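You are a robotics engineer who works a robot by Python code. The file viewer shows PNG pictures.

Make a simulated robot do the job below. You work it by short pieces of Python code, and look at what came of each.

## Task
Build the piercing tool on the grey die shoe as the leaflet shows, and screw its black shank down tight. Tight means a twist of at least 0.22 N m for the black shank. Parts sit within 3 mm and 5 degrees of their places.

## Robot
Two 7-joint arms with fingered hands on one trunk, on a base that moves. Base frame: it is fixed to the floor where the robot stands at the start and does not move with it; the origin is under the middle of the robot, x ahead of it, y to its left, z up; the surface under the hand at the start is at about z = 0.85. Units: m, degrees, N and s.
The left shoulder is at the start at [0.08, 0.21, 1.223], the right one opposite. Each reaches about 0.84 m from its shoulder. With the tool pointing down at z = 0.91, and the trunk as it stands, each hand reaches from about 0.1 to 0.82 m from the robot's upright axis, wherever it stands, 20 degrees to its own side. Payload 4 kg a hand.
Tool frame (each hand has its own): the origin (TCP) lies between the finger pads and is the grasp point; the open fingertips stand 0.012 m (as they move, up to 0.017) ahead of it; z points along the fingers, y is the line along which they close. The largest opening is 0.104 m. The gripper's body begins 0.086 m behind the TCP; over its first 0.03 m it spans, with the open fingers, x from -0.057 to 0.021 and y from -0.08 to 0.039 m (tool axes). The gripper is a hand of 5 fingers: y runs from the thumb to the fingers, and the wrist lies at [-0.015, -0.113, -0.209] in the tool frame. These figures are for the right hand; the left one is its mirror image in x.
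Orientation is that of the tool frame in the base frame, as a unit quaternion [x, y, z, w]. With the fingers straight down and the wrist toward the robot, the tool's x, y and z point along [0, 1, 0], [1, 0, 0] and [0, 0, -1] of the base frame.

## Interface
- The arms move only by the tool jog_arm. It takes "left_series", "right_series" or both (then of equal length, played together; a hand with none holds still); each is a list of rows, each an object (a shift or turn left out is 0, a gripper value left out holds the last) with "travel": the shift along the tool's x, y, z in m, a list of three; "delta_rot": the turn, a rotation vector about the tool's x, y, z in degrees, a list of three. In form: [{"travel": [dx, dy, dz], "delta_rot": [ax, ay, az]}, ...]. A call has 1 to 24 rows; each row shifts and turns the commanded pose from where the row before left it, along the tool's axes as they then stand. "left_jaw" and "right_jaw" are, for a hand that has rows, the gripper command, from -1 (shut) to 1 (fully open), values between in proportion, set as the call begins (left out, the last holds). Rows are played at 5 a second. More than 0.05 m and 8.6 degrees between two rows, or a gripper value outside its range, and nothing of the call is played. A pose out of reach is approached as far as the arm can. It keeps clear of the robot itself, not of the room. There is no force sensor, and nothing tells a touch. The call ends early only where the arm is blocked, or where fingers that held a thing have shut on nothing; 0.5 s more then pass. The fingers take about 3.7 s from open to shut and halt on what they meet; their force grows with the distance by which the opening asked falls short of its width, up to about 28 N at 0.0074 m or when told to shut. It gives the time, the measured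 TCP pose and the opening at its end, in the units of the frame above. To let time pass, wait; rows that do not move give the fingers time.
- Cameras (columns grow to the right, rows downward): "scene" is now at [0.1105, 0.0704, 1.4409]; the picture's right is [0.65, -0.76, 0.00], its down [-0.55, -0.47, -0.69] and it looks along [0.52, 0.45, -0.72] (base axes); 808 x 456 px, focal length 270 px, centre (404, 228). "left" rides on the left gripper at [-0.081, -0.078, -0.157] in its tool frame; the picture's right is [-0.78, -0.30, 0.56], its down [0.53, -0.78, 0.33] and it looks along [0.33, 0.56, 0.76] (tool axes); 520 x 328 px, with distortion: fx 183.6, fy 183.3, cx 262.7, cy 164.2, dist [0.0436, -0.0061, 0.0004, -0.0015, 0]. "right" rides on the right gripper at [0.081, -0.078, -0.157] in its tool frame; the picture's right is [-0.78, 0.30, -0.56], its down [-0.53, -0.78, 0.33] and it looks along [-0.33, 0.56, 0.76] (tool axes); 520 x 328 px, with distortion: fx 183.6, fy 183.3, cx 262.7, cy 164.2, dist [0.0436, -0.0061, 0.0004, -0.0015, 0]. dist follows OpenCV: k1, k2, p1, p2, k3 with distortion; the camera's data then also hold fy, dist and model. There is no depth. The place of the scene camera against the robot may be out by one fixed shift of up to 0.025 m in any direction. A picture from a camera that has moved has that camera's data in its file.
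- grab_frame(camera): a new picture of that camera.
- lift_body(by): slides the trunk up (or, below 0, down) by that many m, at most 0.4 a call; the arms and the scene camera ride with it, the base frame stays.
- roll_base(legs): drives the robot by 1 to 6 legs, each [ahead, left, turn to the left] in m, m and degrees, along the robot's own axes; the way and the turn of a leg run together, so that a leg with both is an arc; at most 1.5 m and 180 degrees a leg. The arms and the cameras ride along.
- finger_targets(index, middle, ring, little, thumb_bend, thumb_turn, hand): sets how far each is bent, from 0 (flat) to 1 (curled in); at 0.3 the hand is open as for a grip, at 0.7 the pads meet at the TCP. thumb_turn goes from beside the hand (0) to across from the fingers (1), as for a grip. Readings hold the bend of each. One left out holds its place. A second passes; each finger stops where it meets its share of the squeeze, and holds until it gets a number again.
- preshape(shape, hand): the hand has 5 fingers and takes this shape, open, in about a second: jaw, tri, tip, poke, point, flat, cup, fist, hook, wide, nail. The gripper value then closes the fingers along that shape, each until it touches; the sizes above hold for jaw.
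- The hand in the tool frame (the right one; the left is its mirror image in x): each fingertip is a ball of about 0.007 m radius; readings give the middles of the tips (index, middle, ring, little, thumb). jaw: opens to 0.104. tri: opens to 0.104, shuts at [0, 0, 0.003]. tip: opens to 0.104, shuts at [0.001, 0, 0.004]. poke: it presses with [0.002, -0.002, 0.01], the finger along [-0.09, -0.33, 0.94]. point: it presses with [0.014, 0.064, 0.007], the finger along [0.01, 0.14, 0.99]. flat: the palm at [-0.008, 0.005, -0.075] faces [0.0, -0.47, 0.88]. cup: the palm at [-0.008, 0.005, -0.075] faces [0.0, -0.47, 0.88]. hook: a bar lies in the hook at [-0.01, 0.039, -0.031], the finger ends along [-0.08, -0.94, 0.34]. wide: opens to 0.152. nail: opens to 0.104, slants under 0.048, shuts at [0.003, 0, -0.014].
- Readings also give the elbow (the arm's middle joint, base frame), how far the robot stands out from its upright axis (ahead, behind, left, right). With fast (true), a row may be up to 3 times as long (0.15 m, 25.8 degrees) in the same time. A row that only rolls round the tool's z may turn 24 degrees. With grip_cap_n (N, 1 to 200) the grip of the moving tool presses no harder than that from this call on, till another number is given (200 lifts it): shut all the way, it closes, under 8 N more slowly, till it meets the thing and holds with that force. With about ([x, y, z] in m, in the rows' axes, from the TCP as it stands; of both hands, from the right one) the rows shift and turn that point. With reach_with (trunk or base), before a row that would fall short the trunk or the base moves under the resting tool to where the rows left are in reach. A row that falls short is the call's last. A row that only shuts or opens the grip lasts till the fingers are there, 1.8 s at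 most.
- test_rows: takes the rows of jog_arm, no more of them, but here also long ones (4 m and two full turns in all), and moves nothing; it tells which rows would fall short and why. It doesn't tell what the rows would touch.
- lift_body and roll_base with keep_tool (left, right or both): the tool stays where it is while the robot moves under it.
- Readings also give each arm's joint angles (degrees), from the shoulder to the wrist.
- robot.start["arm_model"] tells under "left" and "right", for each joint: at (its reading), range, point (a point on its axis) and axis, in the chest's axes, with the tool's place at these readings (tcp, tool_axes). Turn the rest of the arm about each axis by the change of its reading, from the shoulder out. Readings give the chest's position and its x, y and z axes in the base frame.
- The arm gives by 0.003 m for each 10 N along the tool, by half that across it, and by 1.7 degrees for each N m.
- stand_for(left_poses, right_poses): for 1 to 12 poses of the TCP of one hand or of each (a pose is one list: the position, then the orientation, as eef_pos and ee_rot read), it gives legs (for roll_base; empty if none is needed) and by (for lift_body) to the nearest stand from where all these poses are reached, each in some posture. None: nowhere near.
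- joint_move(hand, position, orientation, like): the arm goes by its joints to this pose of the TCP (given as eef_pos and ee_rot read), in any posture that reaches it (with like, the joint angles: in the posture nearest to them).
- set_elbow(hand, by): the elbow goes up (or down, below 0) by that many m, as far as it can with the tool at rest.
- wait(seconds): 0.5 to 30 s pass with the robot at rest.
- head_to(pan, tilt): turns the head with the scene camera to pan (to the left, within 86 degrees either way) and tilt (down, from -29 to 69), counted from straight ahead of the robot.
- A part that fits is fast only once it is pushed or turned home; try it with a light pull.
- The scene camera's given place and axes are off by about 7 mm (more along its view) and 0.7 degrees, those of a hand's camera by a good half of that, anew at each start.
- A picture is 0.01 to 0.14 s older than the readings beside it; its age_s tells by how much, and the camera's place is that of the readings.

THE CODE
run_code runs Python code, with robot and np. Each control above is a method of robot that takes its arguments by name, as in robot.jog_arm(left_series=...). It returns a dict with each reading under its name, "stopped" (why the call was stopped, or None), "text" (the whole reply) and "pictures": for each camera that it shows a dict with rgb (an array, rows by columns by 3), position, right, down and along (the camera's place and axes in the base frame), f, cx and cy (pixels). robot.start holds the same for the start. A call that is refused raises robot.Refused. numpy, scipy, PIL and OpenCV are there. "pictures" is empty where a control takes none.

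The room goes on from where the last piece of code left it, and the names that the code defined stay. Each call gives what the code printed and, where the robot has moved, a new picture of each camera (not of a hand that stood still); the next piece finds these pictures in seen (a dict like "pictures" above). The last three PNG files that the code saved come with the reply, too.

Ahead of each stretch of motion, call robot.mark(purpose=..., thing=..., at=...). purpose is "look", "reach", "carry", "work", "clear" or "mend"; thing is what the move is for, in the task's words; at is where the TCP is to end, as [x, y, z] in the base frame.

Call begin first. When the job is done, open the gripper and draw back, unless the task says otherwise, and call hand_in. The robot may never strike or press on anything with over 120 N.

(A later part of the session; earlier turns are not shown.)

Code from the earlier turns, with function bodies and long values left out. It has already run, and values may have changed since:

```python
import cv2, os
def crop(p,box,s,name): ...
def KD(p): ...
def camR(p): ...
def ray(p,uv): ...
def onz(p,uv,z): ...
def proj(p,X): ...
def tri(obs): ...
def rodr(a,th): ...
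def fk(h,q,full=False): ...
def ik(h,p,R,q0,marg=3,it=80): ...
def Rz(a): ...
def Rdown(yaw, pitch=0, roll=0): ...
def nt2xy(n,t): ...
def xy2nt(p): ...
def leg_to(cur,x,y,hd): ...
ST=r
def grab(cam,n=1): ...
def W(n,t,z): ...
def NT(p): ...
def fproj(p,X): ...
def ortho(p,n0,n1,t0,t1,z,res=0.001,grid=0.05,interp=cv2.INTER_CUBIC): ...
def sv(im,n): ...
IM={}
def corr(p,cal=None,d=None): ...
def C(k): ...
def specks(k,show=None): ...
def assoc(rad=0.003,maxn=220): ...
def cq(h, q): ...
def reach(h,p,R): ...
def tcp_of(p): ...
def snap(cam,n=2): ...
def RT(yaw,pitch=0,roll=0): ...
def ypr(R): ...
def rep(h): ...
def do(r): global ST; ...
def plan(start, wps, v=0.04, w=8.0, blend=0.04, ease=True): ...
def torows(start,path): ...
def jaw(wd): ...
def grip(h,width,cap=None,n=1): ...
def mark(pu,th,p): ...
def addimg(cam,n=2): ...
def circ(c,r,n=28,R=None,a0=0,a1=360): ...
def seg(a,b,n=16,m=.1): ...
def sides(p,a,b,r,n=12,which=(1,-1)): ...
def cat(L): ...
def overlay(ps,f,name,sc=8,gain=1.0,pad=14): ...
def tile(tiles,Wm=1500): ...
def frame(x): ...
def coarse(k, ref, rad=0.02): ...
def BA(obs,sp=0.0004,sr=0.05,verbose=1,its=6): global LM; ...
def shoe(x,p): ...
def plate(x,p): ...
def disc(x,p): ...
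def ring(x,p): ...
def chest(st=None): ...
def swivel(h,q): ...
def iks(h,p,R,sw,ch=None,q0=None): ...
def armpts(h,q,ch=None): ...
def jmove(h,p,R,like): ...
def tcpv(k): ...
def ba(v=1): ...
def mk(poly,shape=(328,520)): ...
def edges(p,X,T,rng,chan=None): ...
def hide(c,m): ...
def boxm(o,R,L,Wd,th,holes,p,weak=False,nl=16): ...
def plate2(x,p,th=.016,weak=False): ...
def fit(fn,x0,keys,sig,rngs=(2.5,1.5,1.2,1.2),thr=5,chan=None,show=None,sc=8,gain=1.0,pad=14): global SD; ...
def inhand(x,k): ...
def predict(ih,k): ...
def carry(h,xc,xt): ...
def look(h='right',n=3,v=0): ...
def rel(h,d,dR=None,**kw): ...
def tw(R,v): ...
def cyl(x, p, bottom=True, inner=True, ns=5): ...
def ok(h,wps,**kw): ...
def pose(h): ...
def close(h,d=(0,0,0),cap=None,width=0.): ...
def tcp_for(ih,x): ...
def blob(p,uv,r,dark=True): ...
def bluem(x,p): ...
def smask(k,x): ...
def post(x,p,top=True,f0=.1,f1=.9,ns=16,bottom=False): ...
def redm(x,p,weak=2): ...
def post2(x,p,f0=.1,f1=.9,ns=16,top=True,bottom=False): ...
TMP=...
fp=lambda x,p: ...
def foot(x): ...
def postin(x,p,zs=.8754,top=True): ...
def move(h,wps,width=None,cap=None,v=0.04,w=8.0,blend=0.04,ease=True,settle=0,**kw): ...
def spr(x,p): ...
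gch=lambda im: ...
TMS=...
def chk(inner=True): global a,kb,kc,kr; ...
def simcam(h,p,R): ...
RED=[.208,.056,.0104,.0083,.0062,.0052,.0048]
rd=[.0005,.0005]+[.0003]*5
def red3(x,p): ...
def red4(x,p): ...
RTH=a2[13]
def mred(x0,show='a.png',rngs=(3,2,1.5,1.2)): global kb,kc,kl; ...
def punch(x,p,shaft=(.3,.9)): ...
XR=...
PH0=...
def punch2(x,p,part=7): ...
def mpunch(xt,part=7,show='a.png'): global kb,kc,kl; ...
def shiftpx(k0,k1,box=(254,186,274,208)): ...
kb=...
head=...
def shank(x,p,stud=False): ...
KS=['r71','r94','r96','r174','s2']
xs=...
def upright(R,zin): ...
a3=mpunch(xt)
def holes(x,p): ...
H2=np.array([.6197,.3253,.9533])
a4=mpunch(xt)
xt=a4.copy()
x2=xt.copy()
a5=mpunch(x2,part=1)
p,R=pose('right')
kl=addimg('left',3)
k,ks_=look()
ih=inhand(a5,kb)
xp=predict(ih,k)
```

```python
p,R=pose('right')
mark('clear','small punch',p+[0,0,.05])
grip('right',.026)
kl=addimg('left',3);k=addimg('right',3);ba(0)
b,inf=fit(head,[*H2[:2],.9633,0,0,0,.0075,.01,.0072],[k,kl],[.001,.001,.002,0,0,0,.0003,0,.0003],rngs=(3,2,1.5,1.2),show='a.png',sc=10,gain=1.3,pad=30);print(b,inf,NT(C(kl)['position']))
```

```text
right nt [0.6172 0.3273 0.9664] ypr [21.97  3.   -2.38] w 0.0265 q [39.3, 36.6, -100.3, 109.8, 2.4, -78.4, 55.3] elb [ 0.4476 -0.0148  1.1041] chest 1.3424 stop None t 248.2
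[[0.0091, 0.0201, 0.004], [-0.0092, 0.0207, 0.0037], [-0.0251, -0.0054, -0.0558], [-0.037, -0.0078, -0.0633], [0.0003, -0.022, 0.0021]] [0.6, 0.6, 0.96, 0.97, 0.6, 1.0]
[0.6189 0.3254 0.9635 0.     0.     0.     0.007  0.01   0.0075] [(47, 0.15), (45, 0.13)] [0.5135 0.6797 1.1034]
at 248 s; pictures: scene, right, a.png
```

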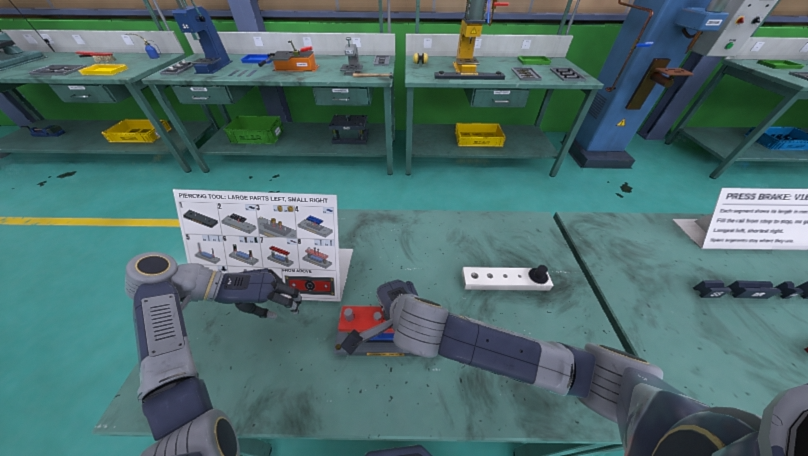

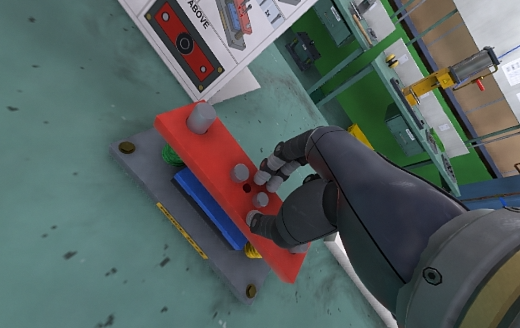

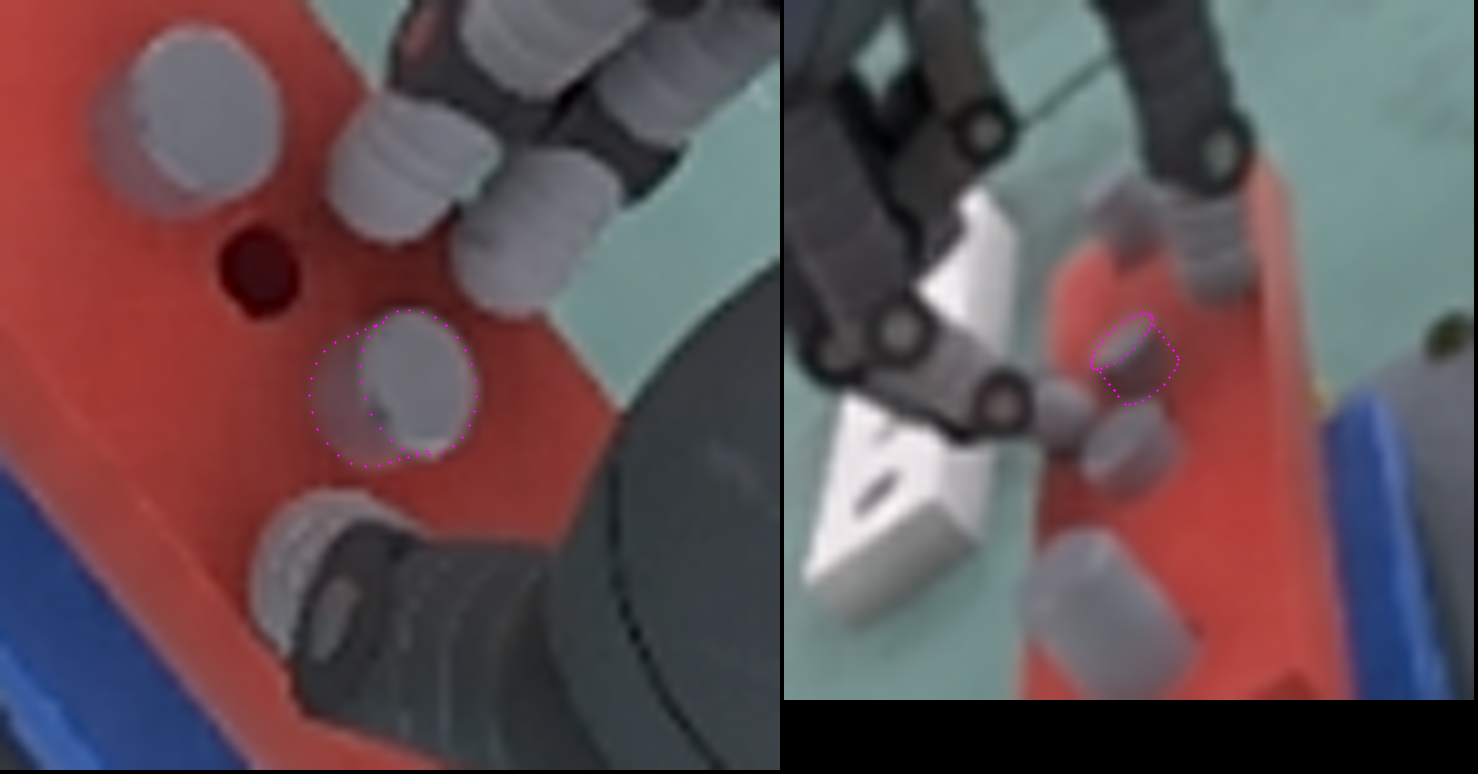

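```python
p,R=pose('right');c=PH0+[0,0,.045]
for yy in ([60,100,140,180,220],[0,-30,-60,-90,-120]):
    s0=pose('right');pa=[(c,RT(22))]+[(c,RT(y)) for y in np.linspace(22,yy[-1],20)[1:]]
    print(np.round(np.linspace(22,yy[-1],20)));print(robot.test_rows(right_series=torows(s0,pa))['text'])
for y in (25,45,65,85):
    g=W(*xs[:3])+[0,0,-.012]
    print(y,ok('right',[(p+[0,0,.06],R),(g+[0,0,.09],RT(y)),(g,RT(y))]))
```

```text
[ 22.  32.  43.  53.  64.  74.  85.  95. 105. 116. 126. 137. 147. 157. 168. 178. 189. 199. 210. 220.]
every row is in reach
right fingertips at the last pose, as now bent (base frame): [[0.492, 0.484, 0.995], [0.477, 0.493, 0.995], [0.478, 0.524, 1.055], [0.469, 0.532, 1.062], [0.507, 0.523, 0.996]]
[  22.   15.    7.   -0.   -8.  -15.  -23.  -30.  -38.  -45.  -53.  -60.  -68.  -75.  -83.  -90.  -98. -105. -113. -120.]
every row is in reach
right fingertips at the last pose, as now bent (base frame): [[0.5, 0.484, 0.995], [0.482, 0.488, 0.995], [0.473, 0.517, 1.055], [0.462, 0.521, 1.062], [0.501, 0.526, 0.996]]
25 True
45 True
65 True
right hand would fall short: row 16, 17 (row 16: joint 4 at its end (1 is at the shoulder); short by 0.037 m and 0.0 degrees; the last pose is in reach with the trunk moved by -0.1 m; with reach_with the robot looks for a place from which the rows are in reach)
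right fingertips at the last pose, as now bent (base frame): [[0.773, 0.154, 0.903], [0.791, 0.158, 0.903], [0.812, 0.135, 0.963], [0.824, 0.136, 0.97], [0.79, 0.116, 0.904]]
85 False
at 248 s; pictures: scene
```

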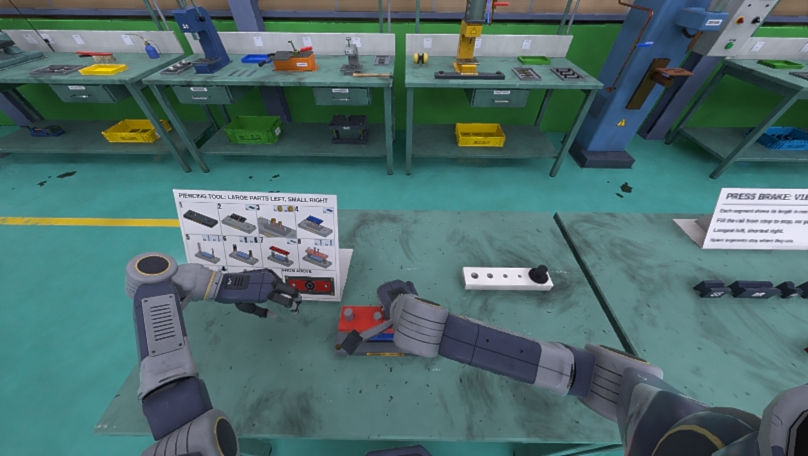

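```python
q=np.array(ST['right_joint angles']);sw=swivel('right',q);print(sw)
for rng_ in (range(20,241,20),range(0,-121,-20)):
    q0=q
    for y in rng_:
        q0,e=iks('right',c,RT(y),sw,q0=q0);print(y,np.round(q0),round(e,4))
```

```text
44.54252932909632
20 [ 29.  39. -88. 109.  10. -86.  56.] 0.0
40 [ 37.  39. -88. 109.  22. -74.  31.] 0.0
60 [ 39.  40. -84. 106.  40. -69.   3.] 0.0
80 [ 37.  42. -78.  99.  57. -71. -24.] 0.0
100 [ 31.  44. -71.  90.  70. -78. -47.] 0.0
120 [ 22.  48. -65.  80.  77. -88. -68.] 0.0
140 [ 14.  51. -60.  70.  80. -98. -86.] 0.0
160 [   5.   54.  -56.   61.   79. -108. -103.] 0.0
180 [  -1.   59.  -60.   54.   79. -114. -120.] 0.0002
200 [  -4.   67.  -75.   50.   88. -114. -137.] 0.001
220 [  -8.   72.  -87.   50.   91. -114. -152.] 0.0016
240 [ -10.   75.  -94.   54.   88. -114. -167.] 0.0018
0 [ 17.  40. -84. 105.   4. -99.  76.] 0.0
-20 [   6.   42.  -77.   98.    4. -112.   94.] 0.0
-40 [ -41.   25.  -10.   90.  -36. -114.   81.] 0.0022
-60 [ -65.   34.   26.   80.  -55. -114.   88.] 0.0023
-80 [ -71.   45.   46.   70.  -69. -114.  101.] 0.0027
-100 [ -70.   56.   61.   61.  -80. -114.  117.] 0.0036
-120 [ -66.   65.   75.   55.  -87. -114.  135.] 0.0047
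at 248 s; pictures: none, as the robot has not moved
```

```python
xs,inf=fit(shank,np.r_[xs[:3],0,0,0,.0125,.035,.0275,.005],KS[:4],[.003,.003,.002,0,0,0,.0003,.002,.001,.001],thr=3);print(xs,inf)
Rg=RT(40,2,0);OFS=np.array([-.0015,.0008,-.013])
g=W(*xs[:3])-Rg@OFS
p,R=pose('right')
mark('reach','black shank',g)
wp=[(p+[0,0,.06],R),(g+[0,0,.095],Rg),(g+[0,0,.036],Rg)]
if ok('right',wp):
    move('right',wp,width=.045,v=.03,blend=.03)
    k,ks_=look();IM[k]['mask']=TMS
    s0,inf=fit(shank,xs,[k],[.002,.002,0,0,0,0,0,0,0,0],thr=3,show='a.png',gain=1.7,sc=8,pad=25);print(s0,inf,inhand(s0,k)[0])
```

```text
[ 0.7922 -0.092   0.9202  0.      0.      0.      0.0122  0.037   0.0277  0.0042] [(81, 0.1), (80, 0.11), (80, 0.11), (80, 0.11)]
right nt [ 0.7899 -0.0903  0.9437] ypr [39.94  1.98  0.28] w 0.0452 q [69.2, 60.4, -78.3, 51.3, 95.2, -58.7, -64.5] elb [ 0.4098 -0.1391  1.1939] chest 1.3437 stop None t 253.4
[ 0.7921 -0.0916  0.9202  0.      0.      0.      0.0122  0.037   0.0277  0.0042] [(56, 0.1)] [-0.0018 -0.      0.0235]
at 253 s; pictures: scene, right, a.png
```

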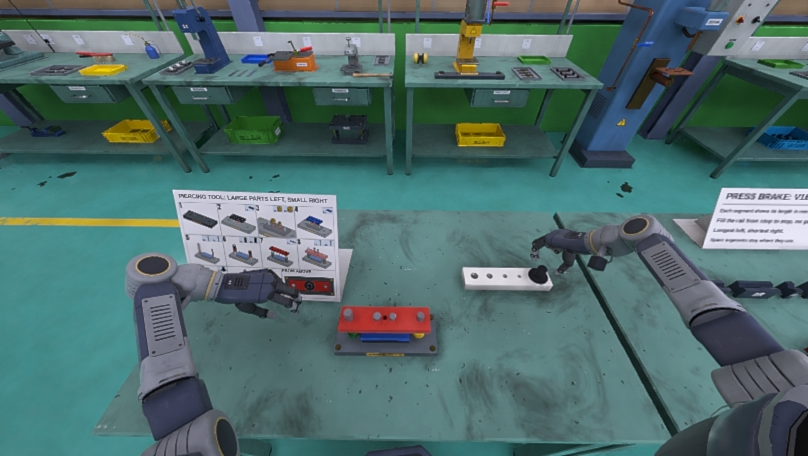

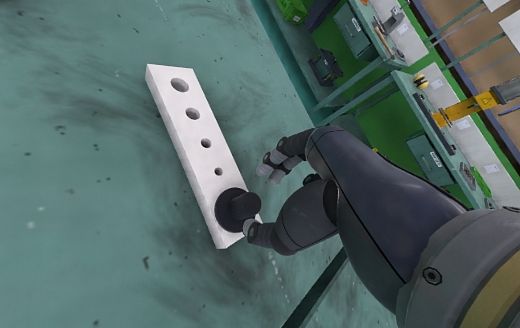

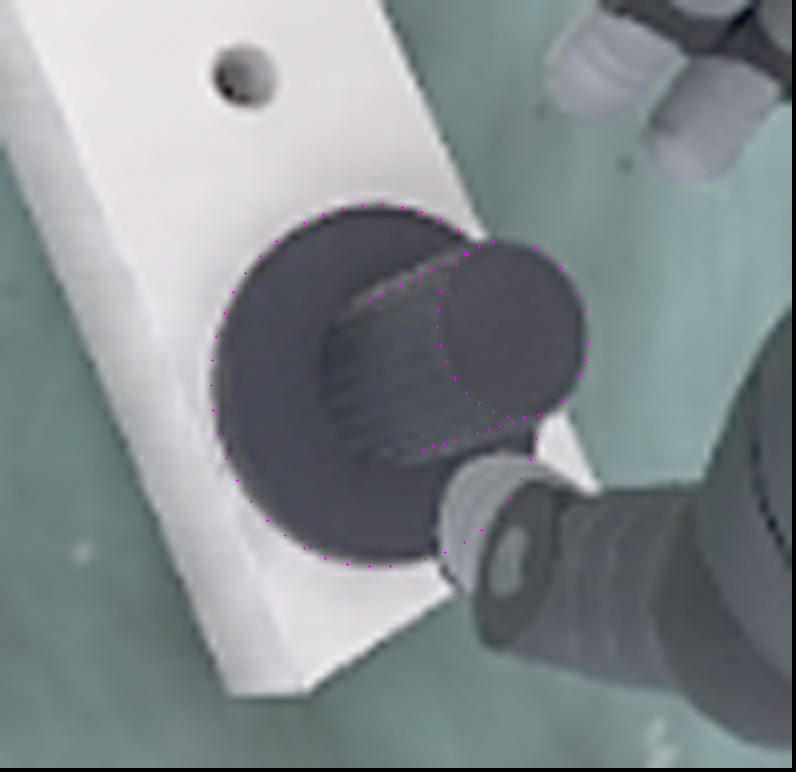

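```python
g=W(*s0[:3])-Rg@OFS
move('right',[(g,Rg)],v=.01)
k=addimg('right',3);ba(0);IM[k]['mask']=TMS
s1,inf=fit(shank,s0,[k],[.002,.002,0,0,0,0,0,0,0,0],thr=3,show='b.png',gain=1.7,sc=8,pad=25);d=inhand(s1,k)[0];print(s1,inf,d)
if np.linalg.norm(s1[:2]-s0[:2])<.0015 and np.linalg.norm(d-OFS)<.004:
    dd=(d-OFS)*.7;dd[2]=0
    close('right',dd,cap=200)
    k,ks_=look();IM[k]['mask']=TMS
    s2,inf=fit(shank,s1,[k],[.002,.002,.0005,0,2,2,0,0,0,0],thr=3,show='a.png',gain=1.7,sc=8,pad=25);ih=inhand(s2,k);print(s2,inf,ih)
```

```text
right nt [ 0.7899 -0.0917  0.9076] ypr [40.04  1.75  0.03] w 0.0452 q [66.4, 57.9, -78.4, 45.2, 96.5, -56.1, -69.9] elb [ 0.4192 -0.1256  1.1803] chest 1.3442 stop None t 254.9
[ 0.7921 -0.0918  0.9202  0.      0.      0.      0.0122  0.037   0.0277  0.0042] [(58, 0.11)] [-0.0004  0.0013 -0.0126]
right nt [ 0.7897 -0.0921  0.9072] ypr [40.04  1.73  0.  ] w 0.019 q [66.5, 57.9, -78.5, 45.2, 96.5, -56.1, -69.9] elb [ 0.4179 -0.1273  1.1823] chest 1.3441 stop None t 256.8
[[0.0083, 0.0154, 0.0036], [-0.0095, 0.0165, 0.0048], [-0.0247, -0.0071, -0.0598], [-0.0361, -0.0077, -0.0658], [0.0001, -0.017, 0.0025]] [0.63, 0.63, 0.98, 0.99, 0.62, 1.0]
[ 0.7926 -0.0915  0.9202  0.      0.1626  0.3293  0.0122  0.037   0.0277  0.0042] [(65, 0.1)] (array([-0.0006,  0.0021, -0.0128]), array([[-0.6426,  0.7662, -0.0068],
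       [ 0.7656,  0.6425,  0.0329],
       [ 0.0296,  0.016 , -0.9994]]))
at 257 s; pictures: scene, right, b.png, a.png
```

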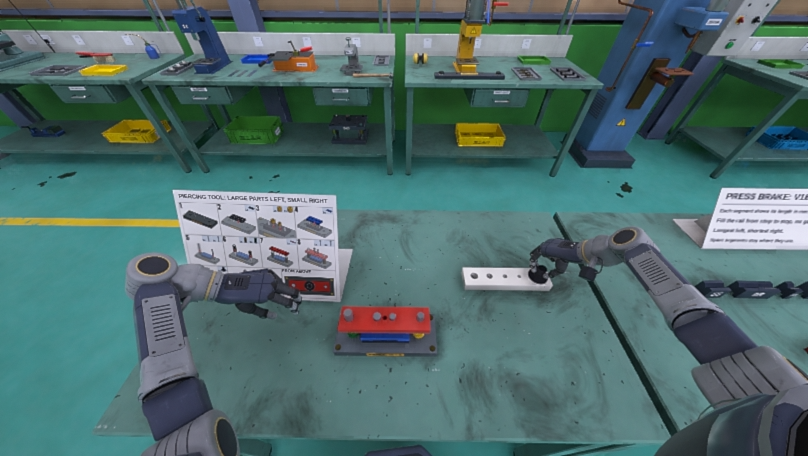

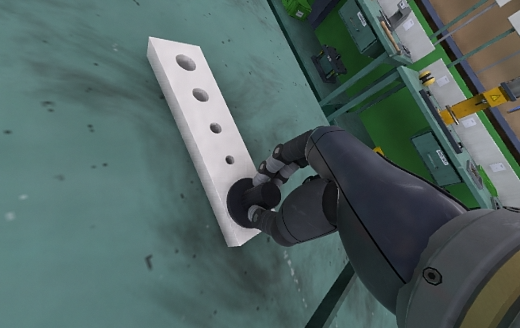

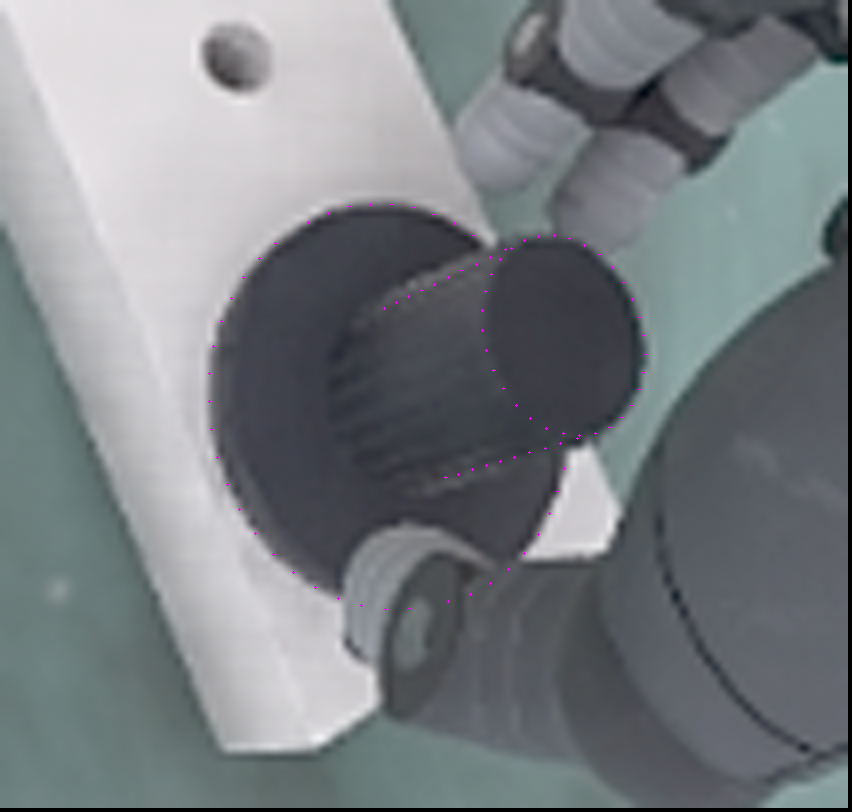

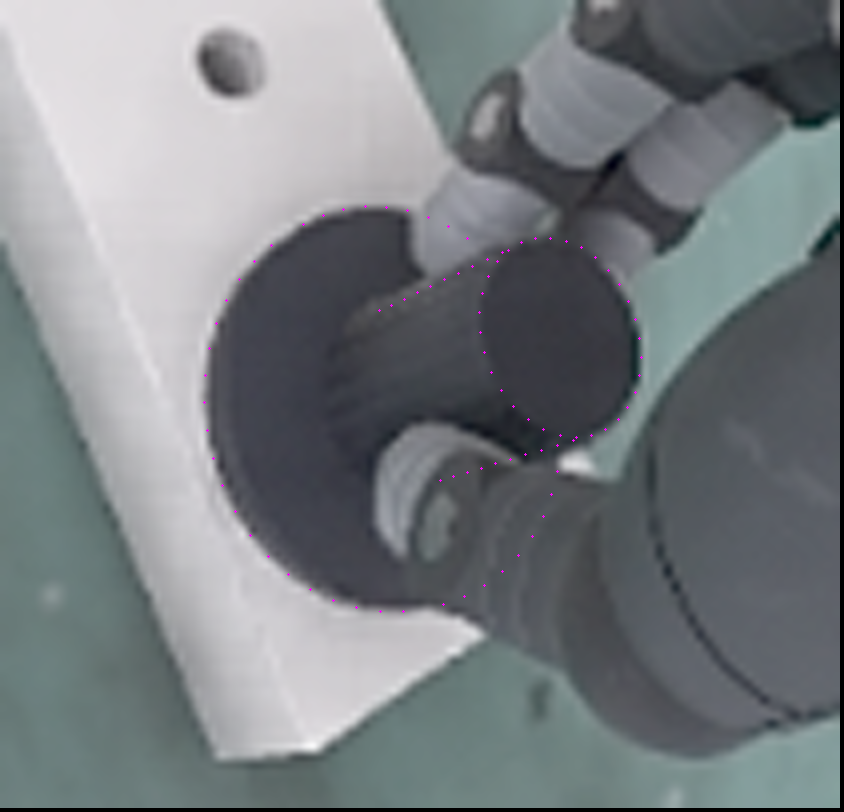

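```python
H0=np.array([.6194,.3433,.9533])
mark('carry','black shank',W(*H0)+[0,0,.043])
rel('right',[0,0,.036],v=.009)
k,ks_=look();IM[k]['mask']=TMS
xp=np.r_[predict(ih,k),s2[6:]];xp[3]=0
s3,inf=fit(shank,xp,[k],[.002,.002,.0005,0,3,3,0,0,0,0],thr=3,show='b.png',gain=1.7,sc=8,pad=25);ih2=inhand(s3,k);print(s3,inf,ih2)
if np.linalg.norm(ih2[0]-ih[0])<.002 and np.abs(s3[4:6]).max()<4:
    ih=ih2
    Rp=upright(RT(155,0,0),ih[1][:,2]);print(ypr(Rp))
    p,R=pose('right');pe=W(*H0)+[0,0,.078]-Rp@ih[0]
    wp=[(p+W(-.025,.04,.095),upright(RT(45),ih[1][:,2])),(pe+[0,0,.026],Rp),(pe,Rp)]
    if ok('right',wp):
        move('right',wp,v=.03)
        kl=addimg('left',3);k,ks_=look();IM[k]['mask']=TMS
        xp=np.r_[predict(ih,k),s2[6:]];xp[3]=0;print(xp)
        overlay([k,kl,ks_],lambda p:np.r_[shank(xp,p)[0][:52],circ(W(*H0),.005)[0]],'a.png',sc=8,gain=1.5,pad=26)
```

```text
right nt [ 0.7904 -0.0905  0.943 ] ypr [40.07  1.64 -0.  ] w 0.0173 q [69.3, 61.2, -79.9, 51.6, 96.1, -58.0, -64.0] elb [ 0.4104 -0.1409  1.1949] chest 1.3429 stop None t 258.3
[ 0.7934 -0.0909  0.9567  0.      0.1323  0.7322  0.0122  0.037   0.0277  0.0042] [(64, 0.11)] (array([-0.0016,  0.0024, -0.0128]), array([[-0.6429,  0.7659, -0.0104],
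       [ 0.7652,  0.6428,  0.037 ],
       [ 0.0351,  0.0158, -0.9993]]))
[155.0111   2.1232  -0.5979]
right nt [0.6215 0.3416 1.0175] ypr [154.84   1.91  -0.89] w 0.0166 q [15.3, 69.1, -83.8, 65.3, 106.8, -92.0, -99.4] elb [0.5793 0.0393 1.2347] chest 1.3432 stop None t 263.2
[ 0.6202  0.3439  1.0303  0.      0.1563 -0.4033  0.0122  0.037   0.0277  0.0042]
at 263 s; pictures: scene, right, b.png, a.png
```

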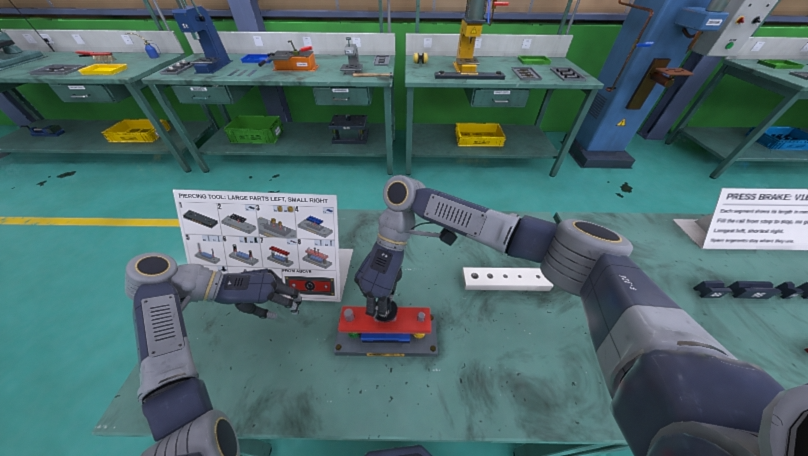

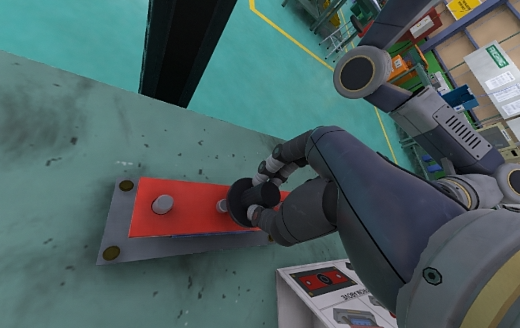

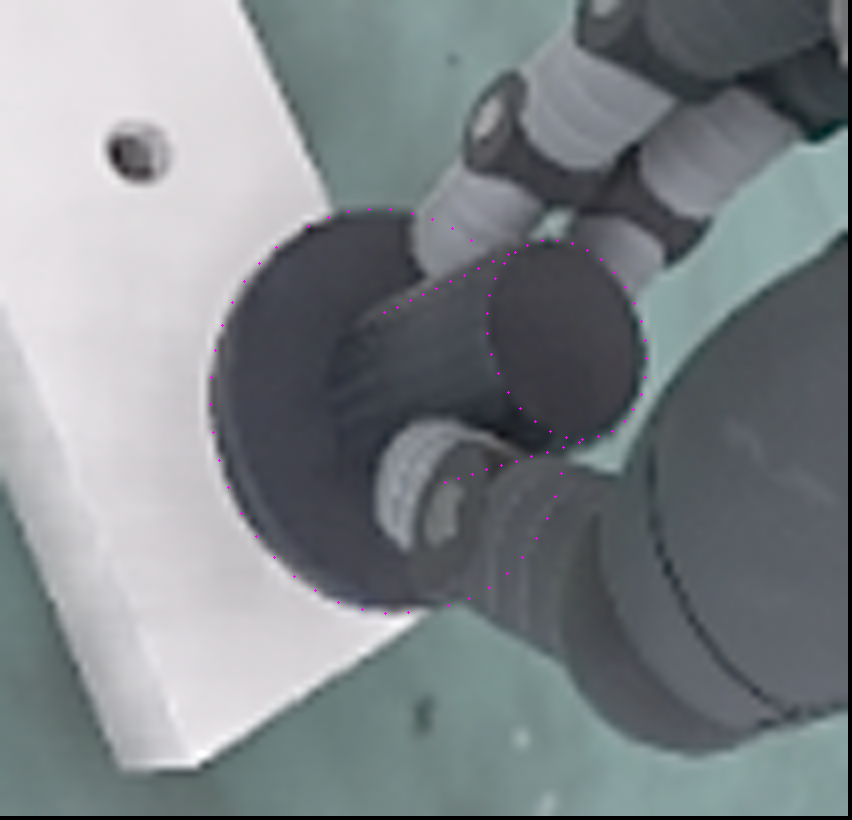

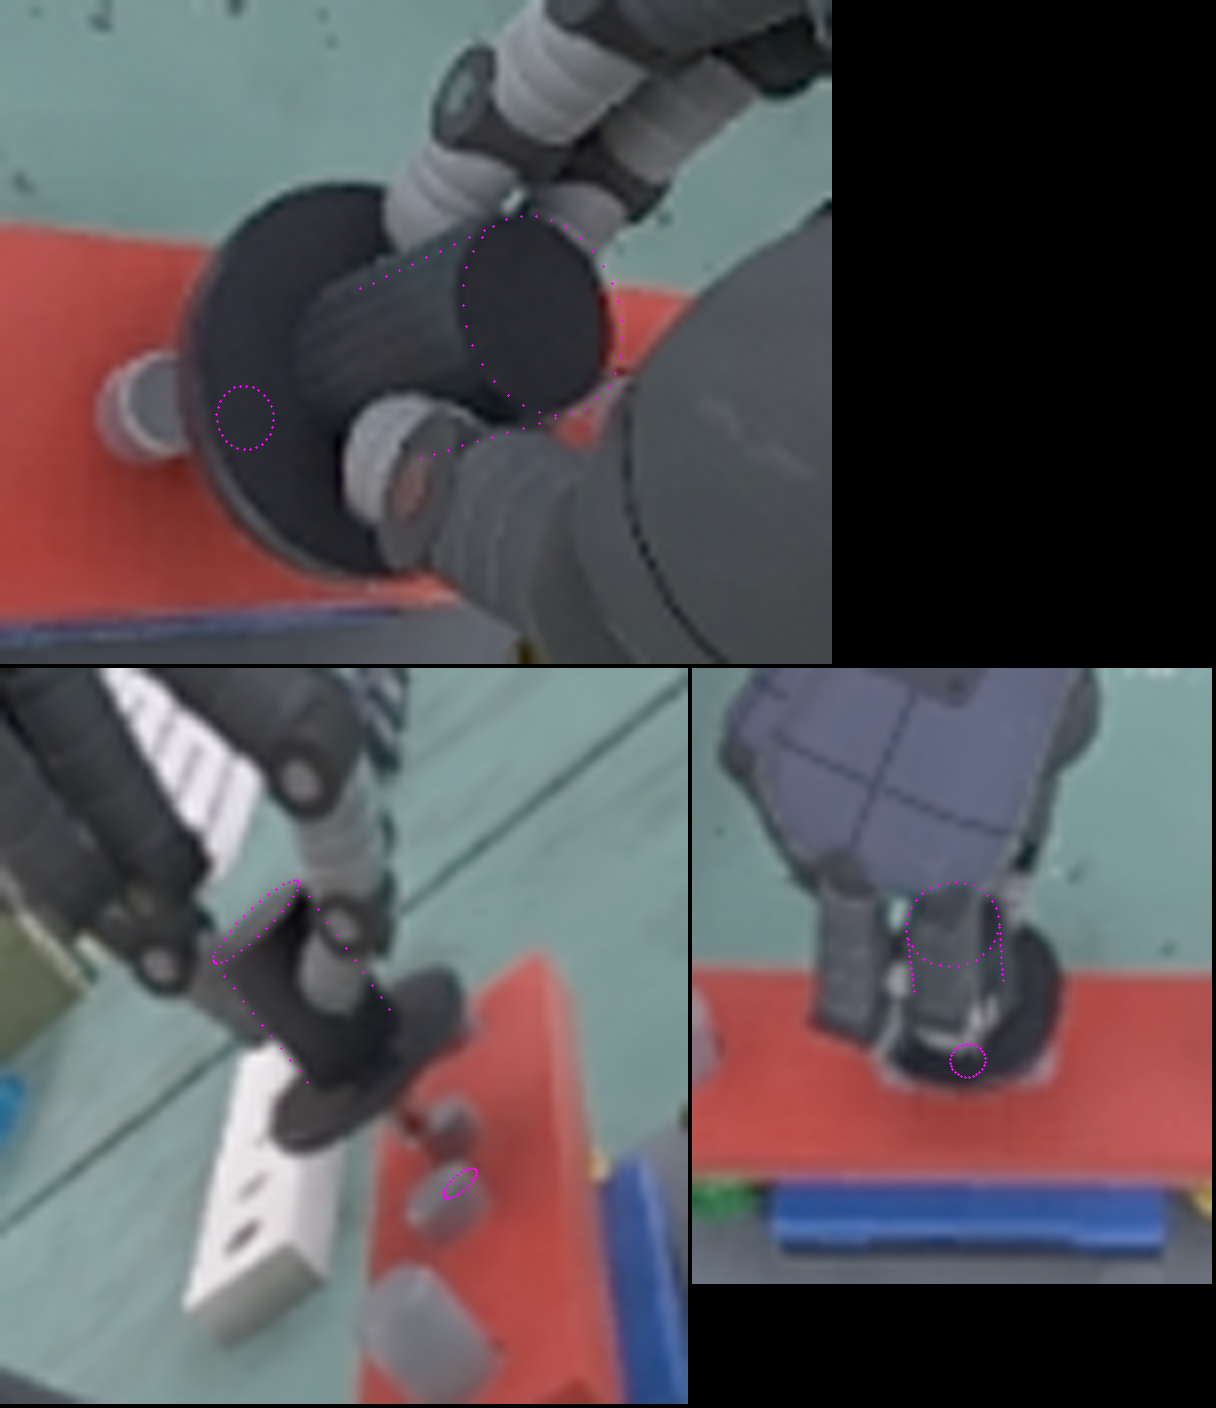

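```python
def shank2(x,p,stud=True):
    A=shank(x,p);o,R=frame(x);z=R[:,2];r,h,rf,hf,rs,ls=x[6:12]
    if p['cam']=='scene':
        m=np.arange(len(A[0]))<52;A=hide(A,m)
    if p['cam']=='left' and stud:
        b=o-z*(h+hf+ls);c=circ(b,rs,20,R)
        return cat([A,sides(p,o-z*(h+hf+.011),b+z*.002,rs,8),hide(c,((c[0]-b)*(p['position']-c[0])).sum(1)<0)])
    return A
def stip(x): o,R=frame(x);return NT(o-R[:,2]*(x[7]+x[9]+x[11]))
x=np.r_[xp,.0045,.024]
s4,inf=fit(shank2,x,[k,kl,ks_],[.002,.002,.002,0,3,3,.0003,.001,.0003,.001,.001,.004],rngs=(3,2,1.5,1.2,1.2),thr=3,show='a.png',gain=1.5,sc=11,pad=8);print(s4,inf,SD,stip(s4),inhand(s4,k))
uv=fproj(C(kl),np.array([W(*stip(s4))]))[0].astype(int)
im=IM[kl]['rgb'][uv[1]-22:uv[1]+22,uv[0]-22:uv[0]+22]
sv(cv2.resize((255*(im/255.)**(1/1.5)).astype(np.uint8),None,fx=20,fy=20,interpolation=cv2.INTER_CUBIC),'b.png')
print(XR,RED,RTH,rd)
```

```text
[ 0.6201  0.3428  1.03    0.     -0.8191 -0.1287  0.0122  0.0367  0.0274  0.0042  0.0022  0.0296] [(67, 0.19), (108, 0.12), (38, 0.3)] [0.0001 0.0001 0.0001 0.     0.3272 0.2073 0.0001 0.0002 0.0002 0.0003 0.0003 0.0004] [0.6203 0.3418 0.9594] (array([-0.0005,  0.002 , -0.0125]), array([[-0.4255, -0.9045, -0.0279],
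       [-0.9046,  0.4243,  0.0399],
       [-0.0243,  0.0422, -0.9988]]))
[ 0.6191  0.3437  0.9533  0.4612 -0.0648 -0.5523  0.2078  0.0558  0.0101  0.0082  0.006   0.0051  0.0047  0.0173] [0.208, 0.056, 0.0104, 0.0083, 0.0062, 0.0052, 0.0048] 0.016287544585157892 [0.0005, 0.0005, 0.0003, 0.0003, 0.0003, 0.0003, 0.0003]
at 263 s; pictures: a.png, b.png
```

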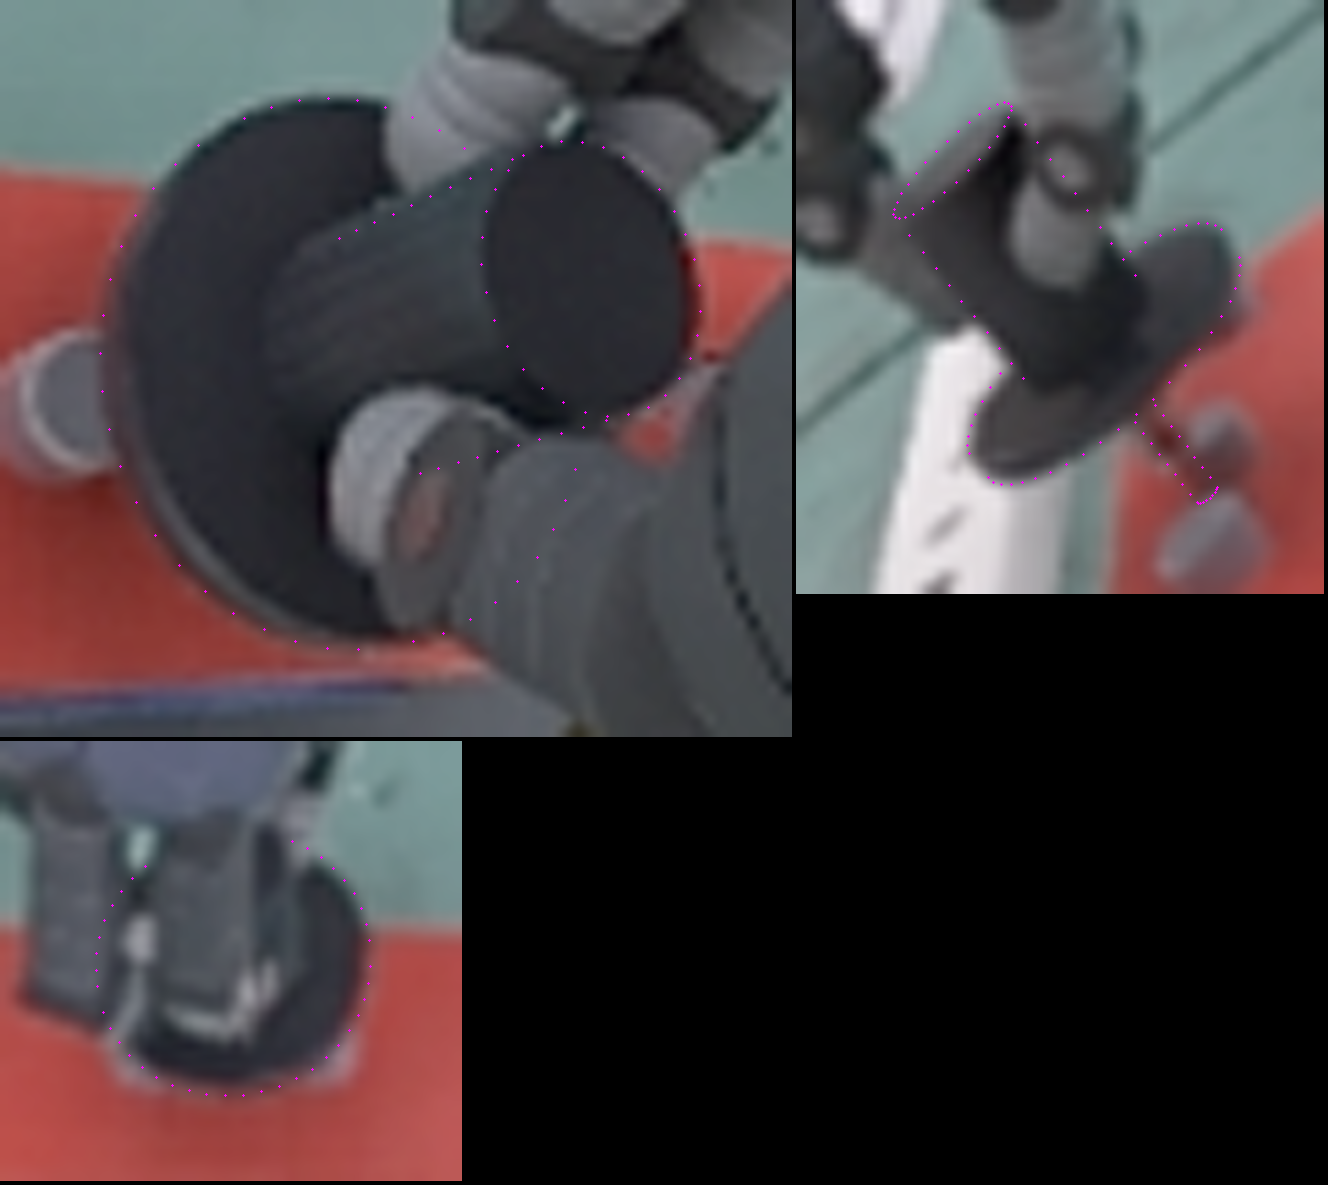

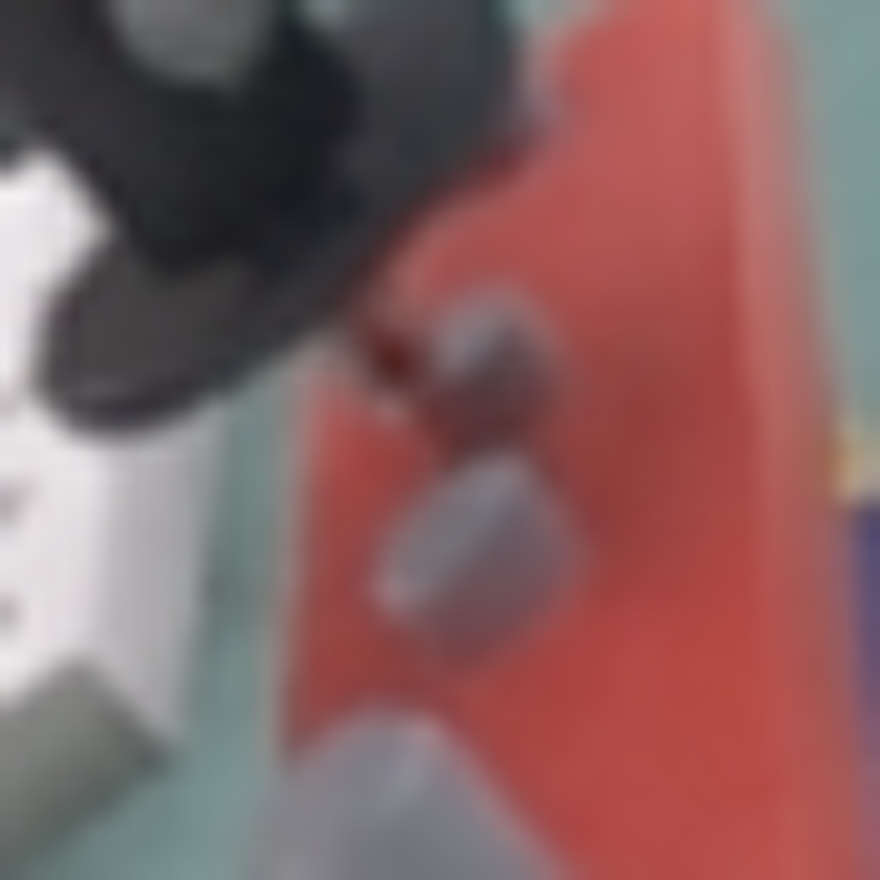

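```python
LK=[a for a in IM if a[0]=='l'];print(LK[-8:])
kl2=addimg('left',8)
ts=[]
for a in [LK[-6],LK[-2],kl2]:
    im=IM[a]['rgb'][uv[1]-14:uv[1]+12,uv[0]-13:uv[0]+11].astype(float)
    ts.append(cv2.resize((255*(im/255.)**(1/1.4)).astype(np.uint8),None,fx=20,fy=20,interpolation=cv2.INTER_CUBIC))
for a in [LK[-6],LK[-2],kl2]:
    im=IM[a]['rgb'][uv[1]-14:uv[1]+12,uv[0]-13:uv[0]+11].astype(float)@[.299,.587,.114]
    g_=np.clip((im-20)*3,0,255).astype(np.uint8);t_=cv2.resize(np.dstack([g_]*3),None,fx=20,fy=20,interpolation=cv2.INTER_CUBIC)
    o,R=frame(s4)
    for L_ in (.01,.015,.02,.025,.03):
        u=fproj(C(kl),np.array([o-R[:,2]*(s4[7]+s4[9]+L_)]))[0]
        cv2.circle(t_,(int((u[0]-uv[0]+13+.5)*20),int((u[1]-uv[1]+14+.5)*20)),2,(255,0,255),-1)
    ts.append(t_)
sv(tile(ts),'a.png')
```

```text
['l193', 'l201', 'l204', 'l207', 'l210', 'l213', 'l216', 'l225']
at 263 s; pictures: a.png
```

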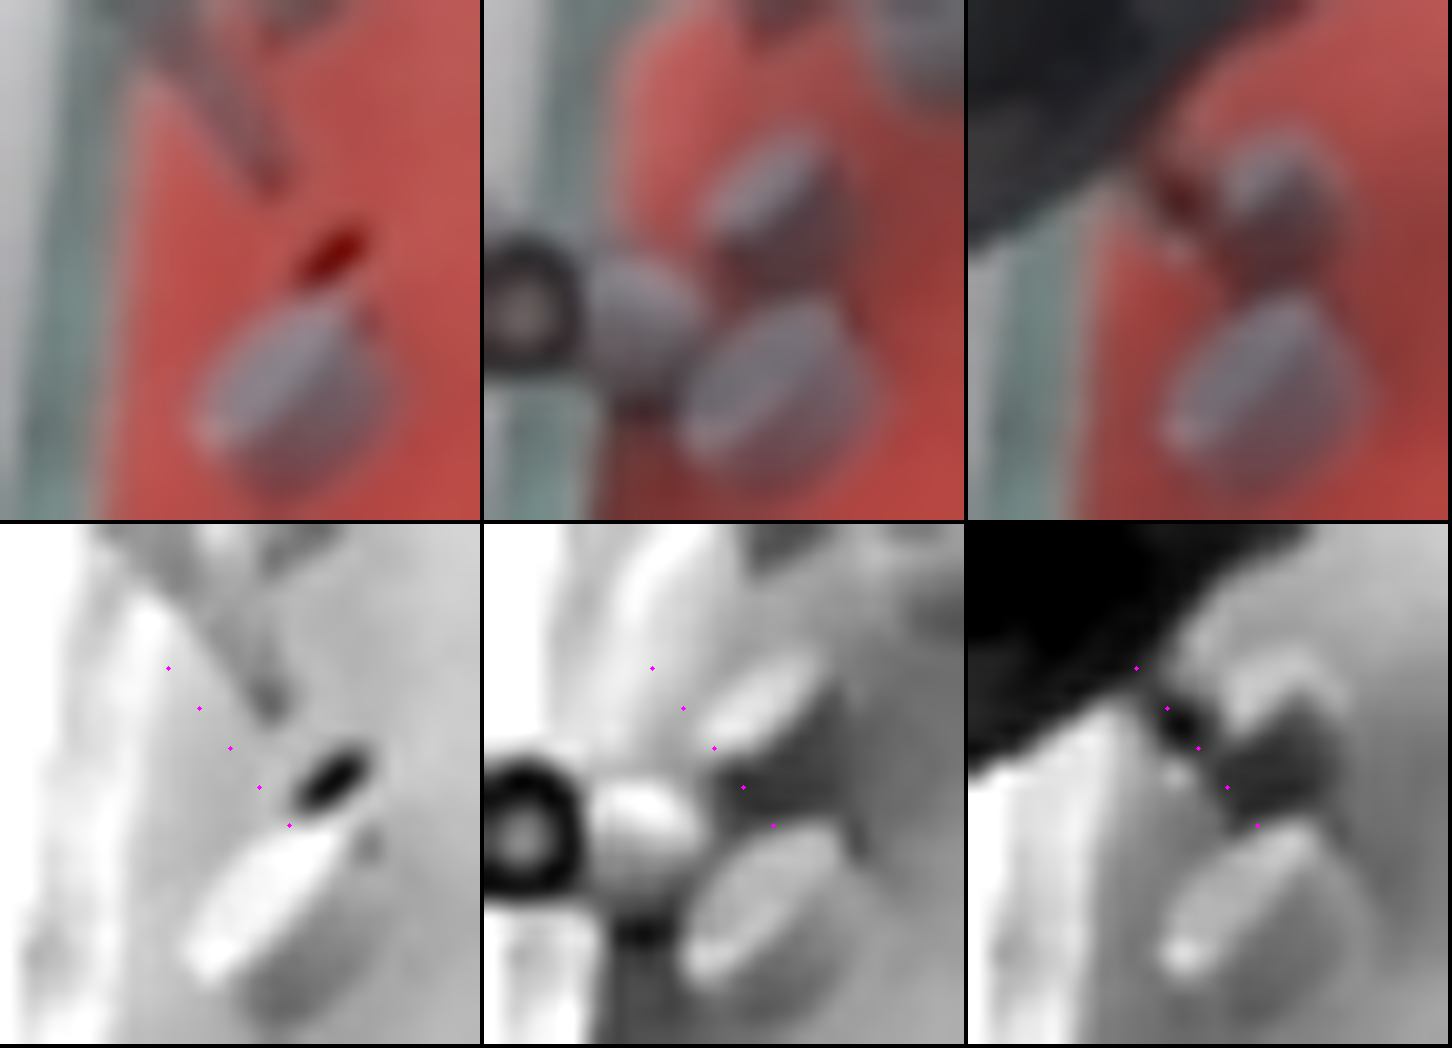

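```python
RK=[a for a in IM if a[0]=='r'];print(RK[-10:])
for ks in ([k],[kl2],[ks_],['r217'],['s219'],[k,kl2,ks_]):
    ks=[a for a in ks if a in IM]
    if not ks: continue
    def pl(x,p):
        A=red4(x,p);return hide(A,np.linalg.norm(A[0]-W(*H0),axis=1)<.027)
    xr,inf=fit(pl,XR,ks,[.001,.001,0 if len(ks)==1 else .001,.3,0,0]+[0]*8,show='a.png',sc=5,gain=1.2);print(ks,xr[:6],inf)
```

```text
['r205', 'r208', 'r211', 'r214', 'r217', 'r218', 'r220', 'r221', 'r223', 'r226']
['r226'] [ 0.6192  0.3438  0.9533  0.4767 -0.0648 -0.5523] [(65, 0.3)]
['l228'] [ 0.6186  0.3437  0.9533  0.4391 -0.0648 -0.5523] [(76, 0.2)]
['s227'] [ 0.619   0.3436  0.9533  0.4251 -0.0648 -0.5523] [(92, 0.19)]
['r217'] [ 0.6192  0.3434  0.9533  0.2779 -0.0648 -0.5523] [(85, 0.19)]
['s219'] [ 0.6191  0.3436  0.9533  0.3566 -0.0648 -0.5523] [(95, 0.2)]
['r226', 'l228', 's227'] [ 0.619   0.3437  0.953   0.545  -0.0648 -0.5523] [(66, 0.35), (77, 0.2), (93, 0.2)]
at 263 s; pictures: a.png
```

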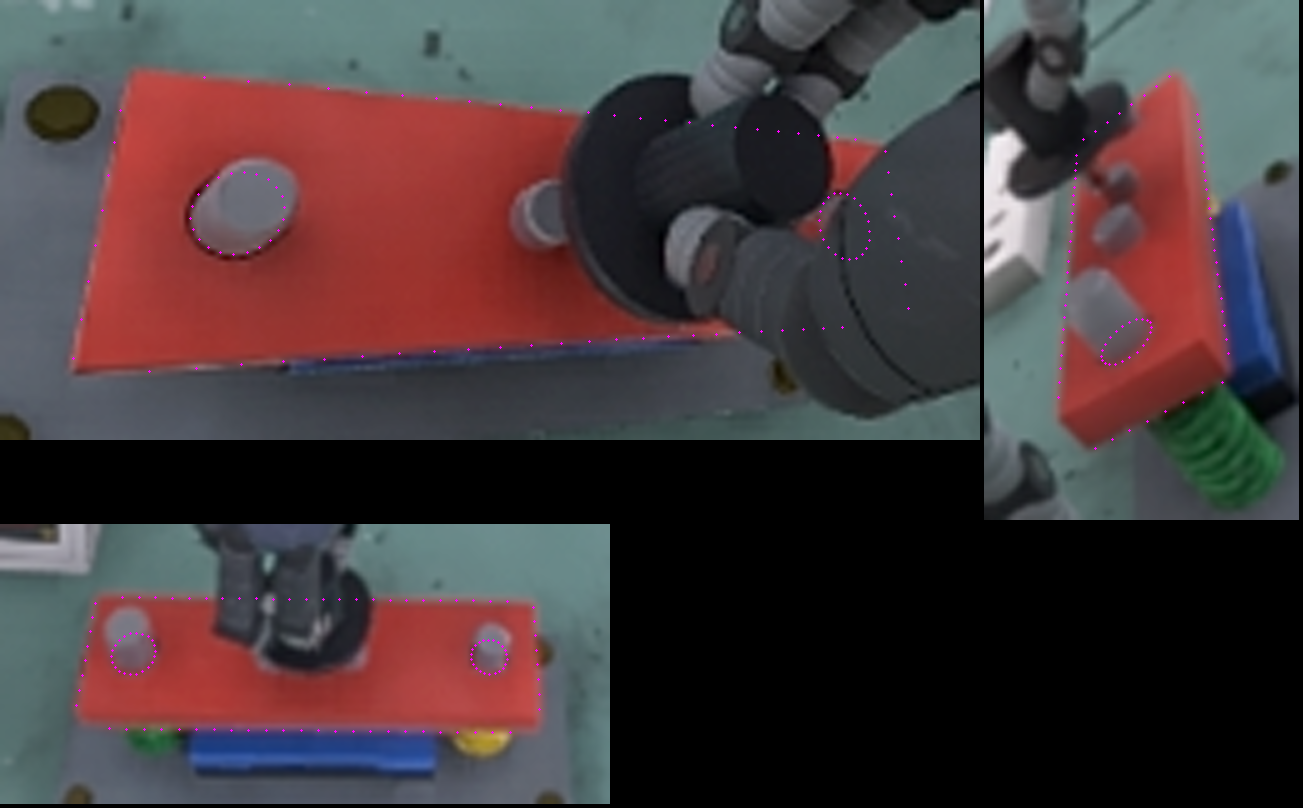

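```python
H0=np.array([.6192,.3435,.9533])
SH=np.array([.0122,.0367,.0274,.0042,.004,.021])
def mshank(xt,show='a.png',sc=True):
    global kl,k,ks_
    kl=addimg('left',3);k,ks_=look();IM[k]['mask']=TMS
    x=np.r_[xt[:6],SH];x[3]=0
    s,inf=fit(lambda x,p:shank2(x,p,False),x,[k,kl]+([ks_] if sc else []),[.002,.002,.002,0,3,3]+[0]*6,rngs=(3,2,1.5,1.2,1.2),thr=3,show=show,gain=1.5,sc=9,pad=12)
    print('shank',s[:6],inf,'tip',stip(s),'inhand',inhand(s,k)[0],np.degrees(inhand(s,k)[1][:2,2]));return s
s4=np.r_[s4[:6],SH]
xt=s4.copy();xt[:2]+=(H0[:2]-s4[:2])*.75;xt[4:6]*=.3;xt[2]=1.021
move('right',[carry('right',s4,xt)],v=.004)
s5=mshank(xt)
```

```text
right nt [0.6218 0.3415 1.0088] ypr [154.84   2.18  -1.28] w 0.0166 q [15.4, 68.0, -83.9, 64.9, 106.2, -91.4, -100.4] elb [0.5761 0.039  1.2299] chest 1.3432 stop None t 264.3
shank [ 0.6197  0.3427  1.0216  0.     -0.1757  0.0898] [(65, 0.18), (89, 0.11), (36, 0.37)] tip [0.6196 0.3425 0.9597] inhand [-0.0005  0.0021 -0.0125] [-1.4828  2.1793]
at 264 s; pictures: scene, right, a.png
```

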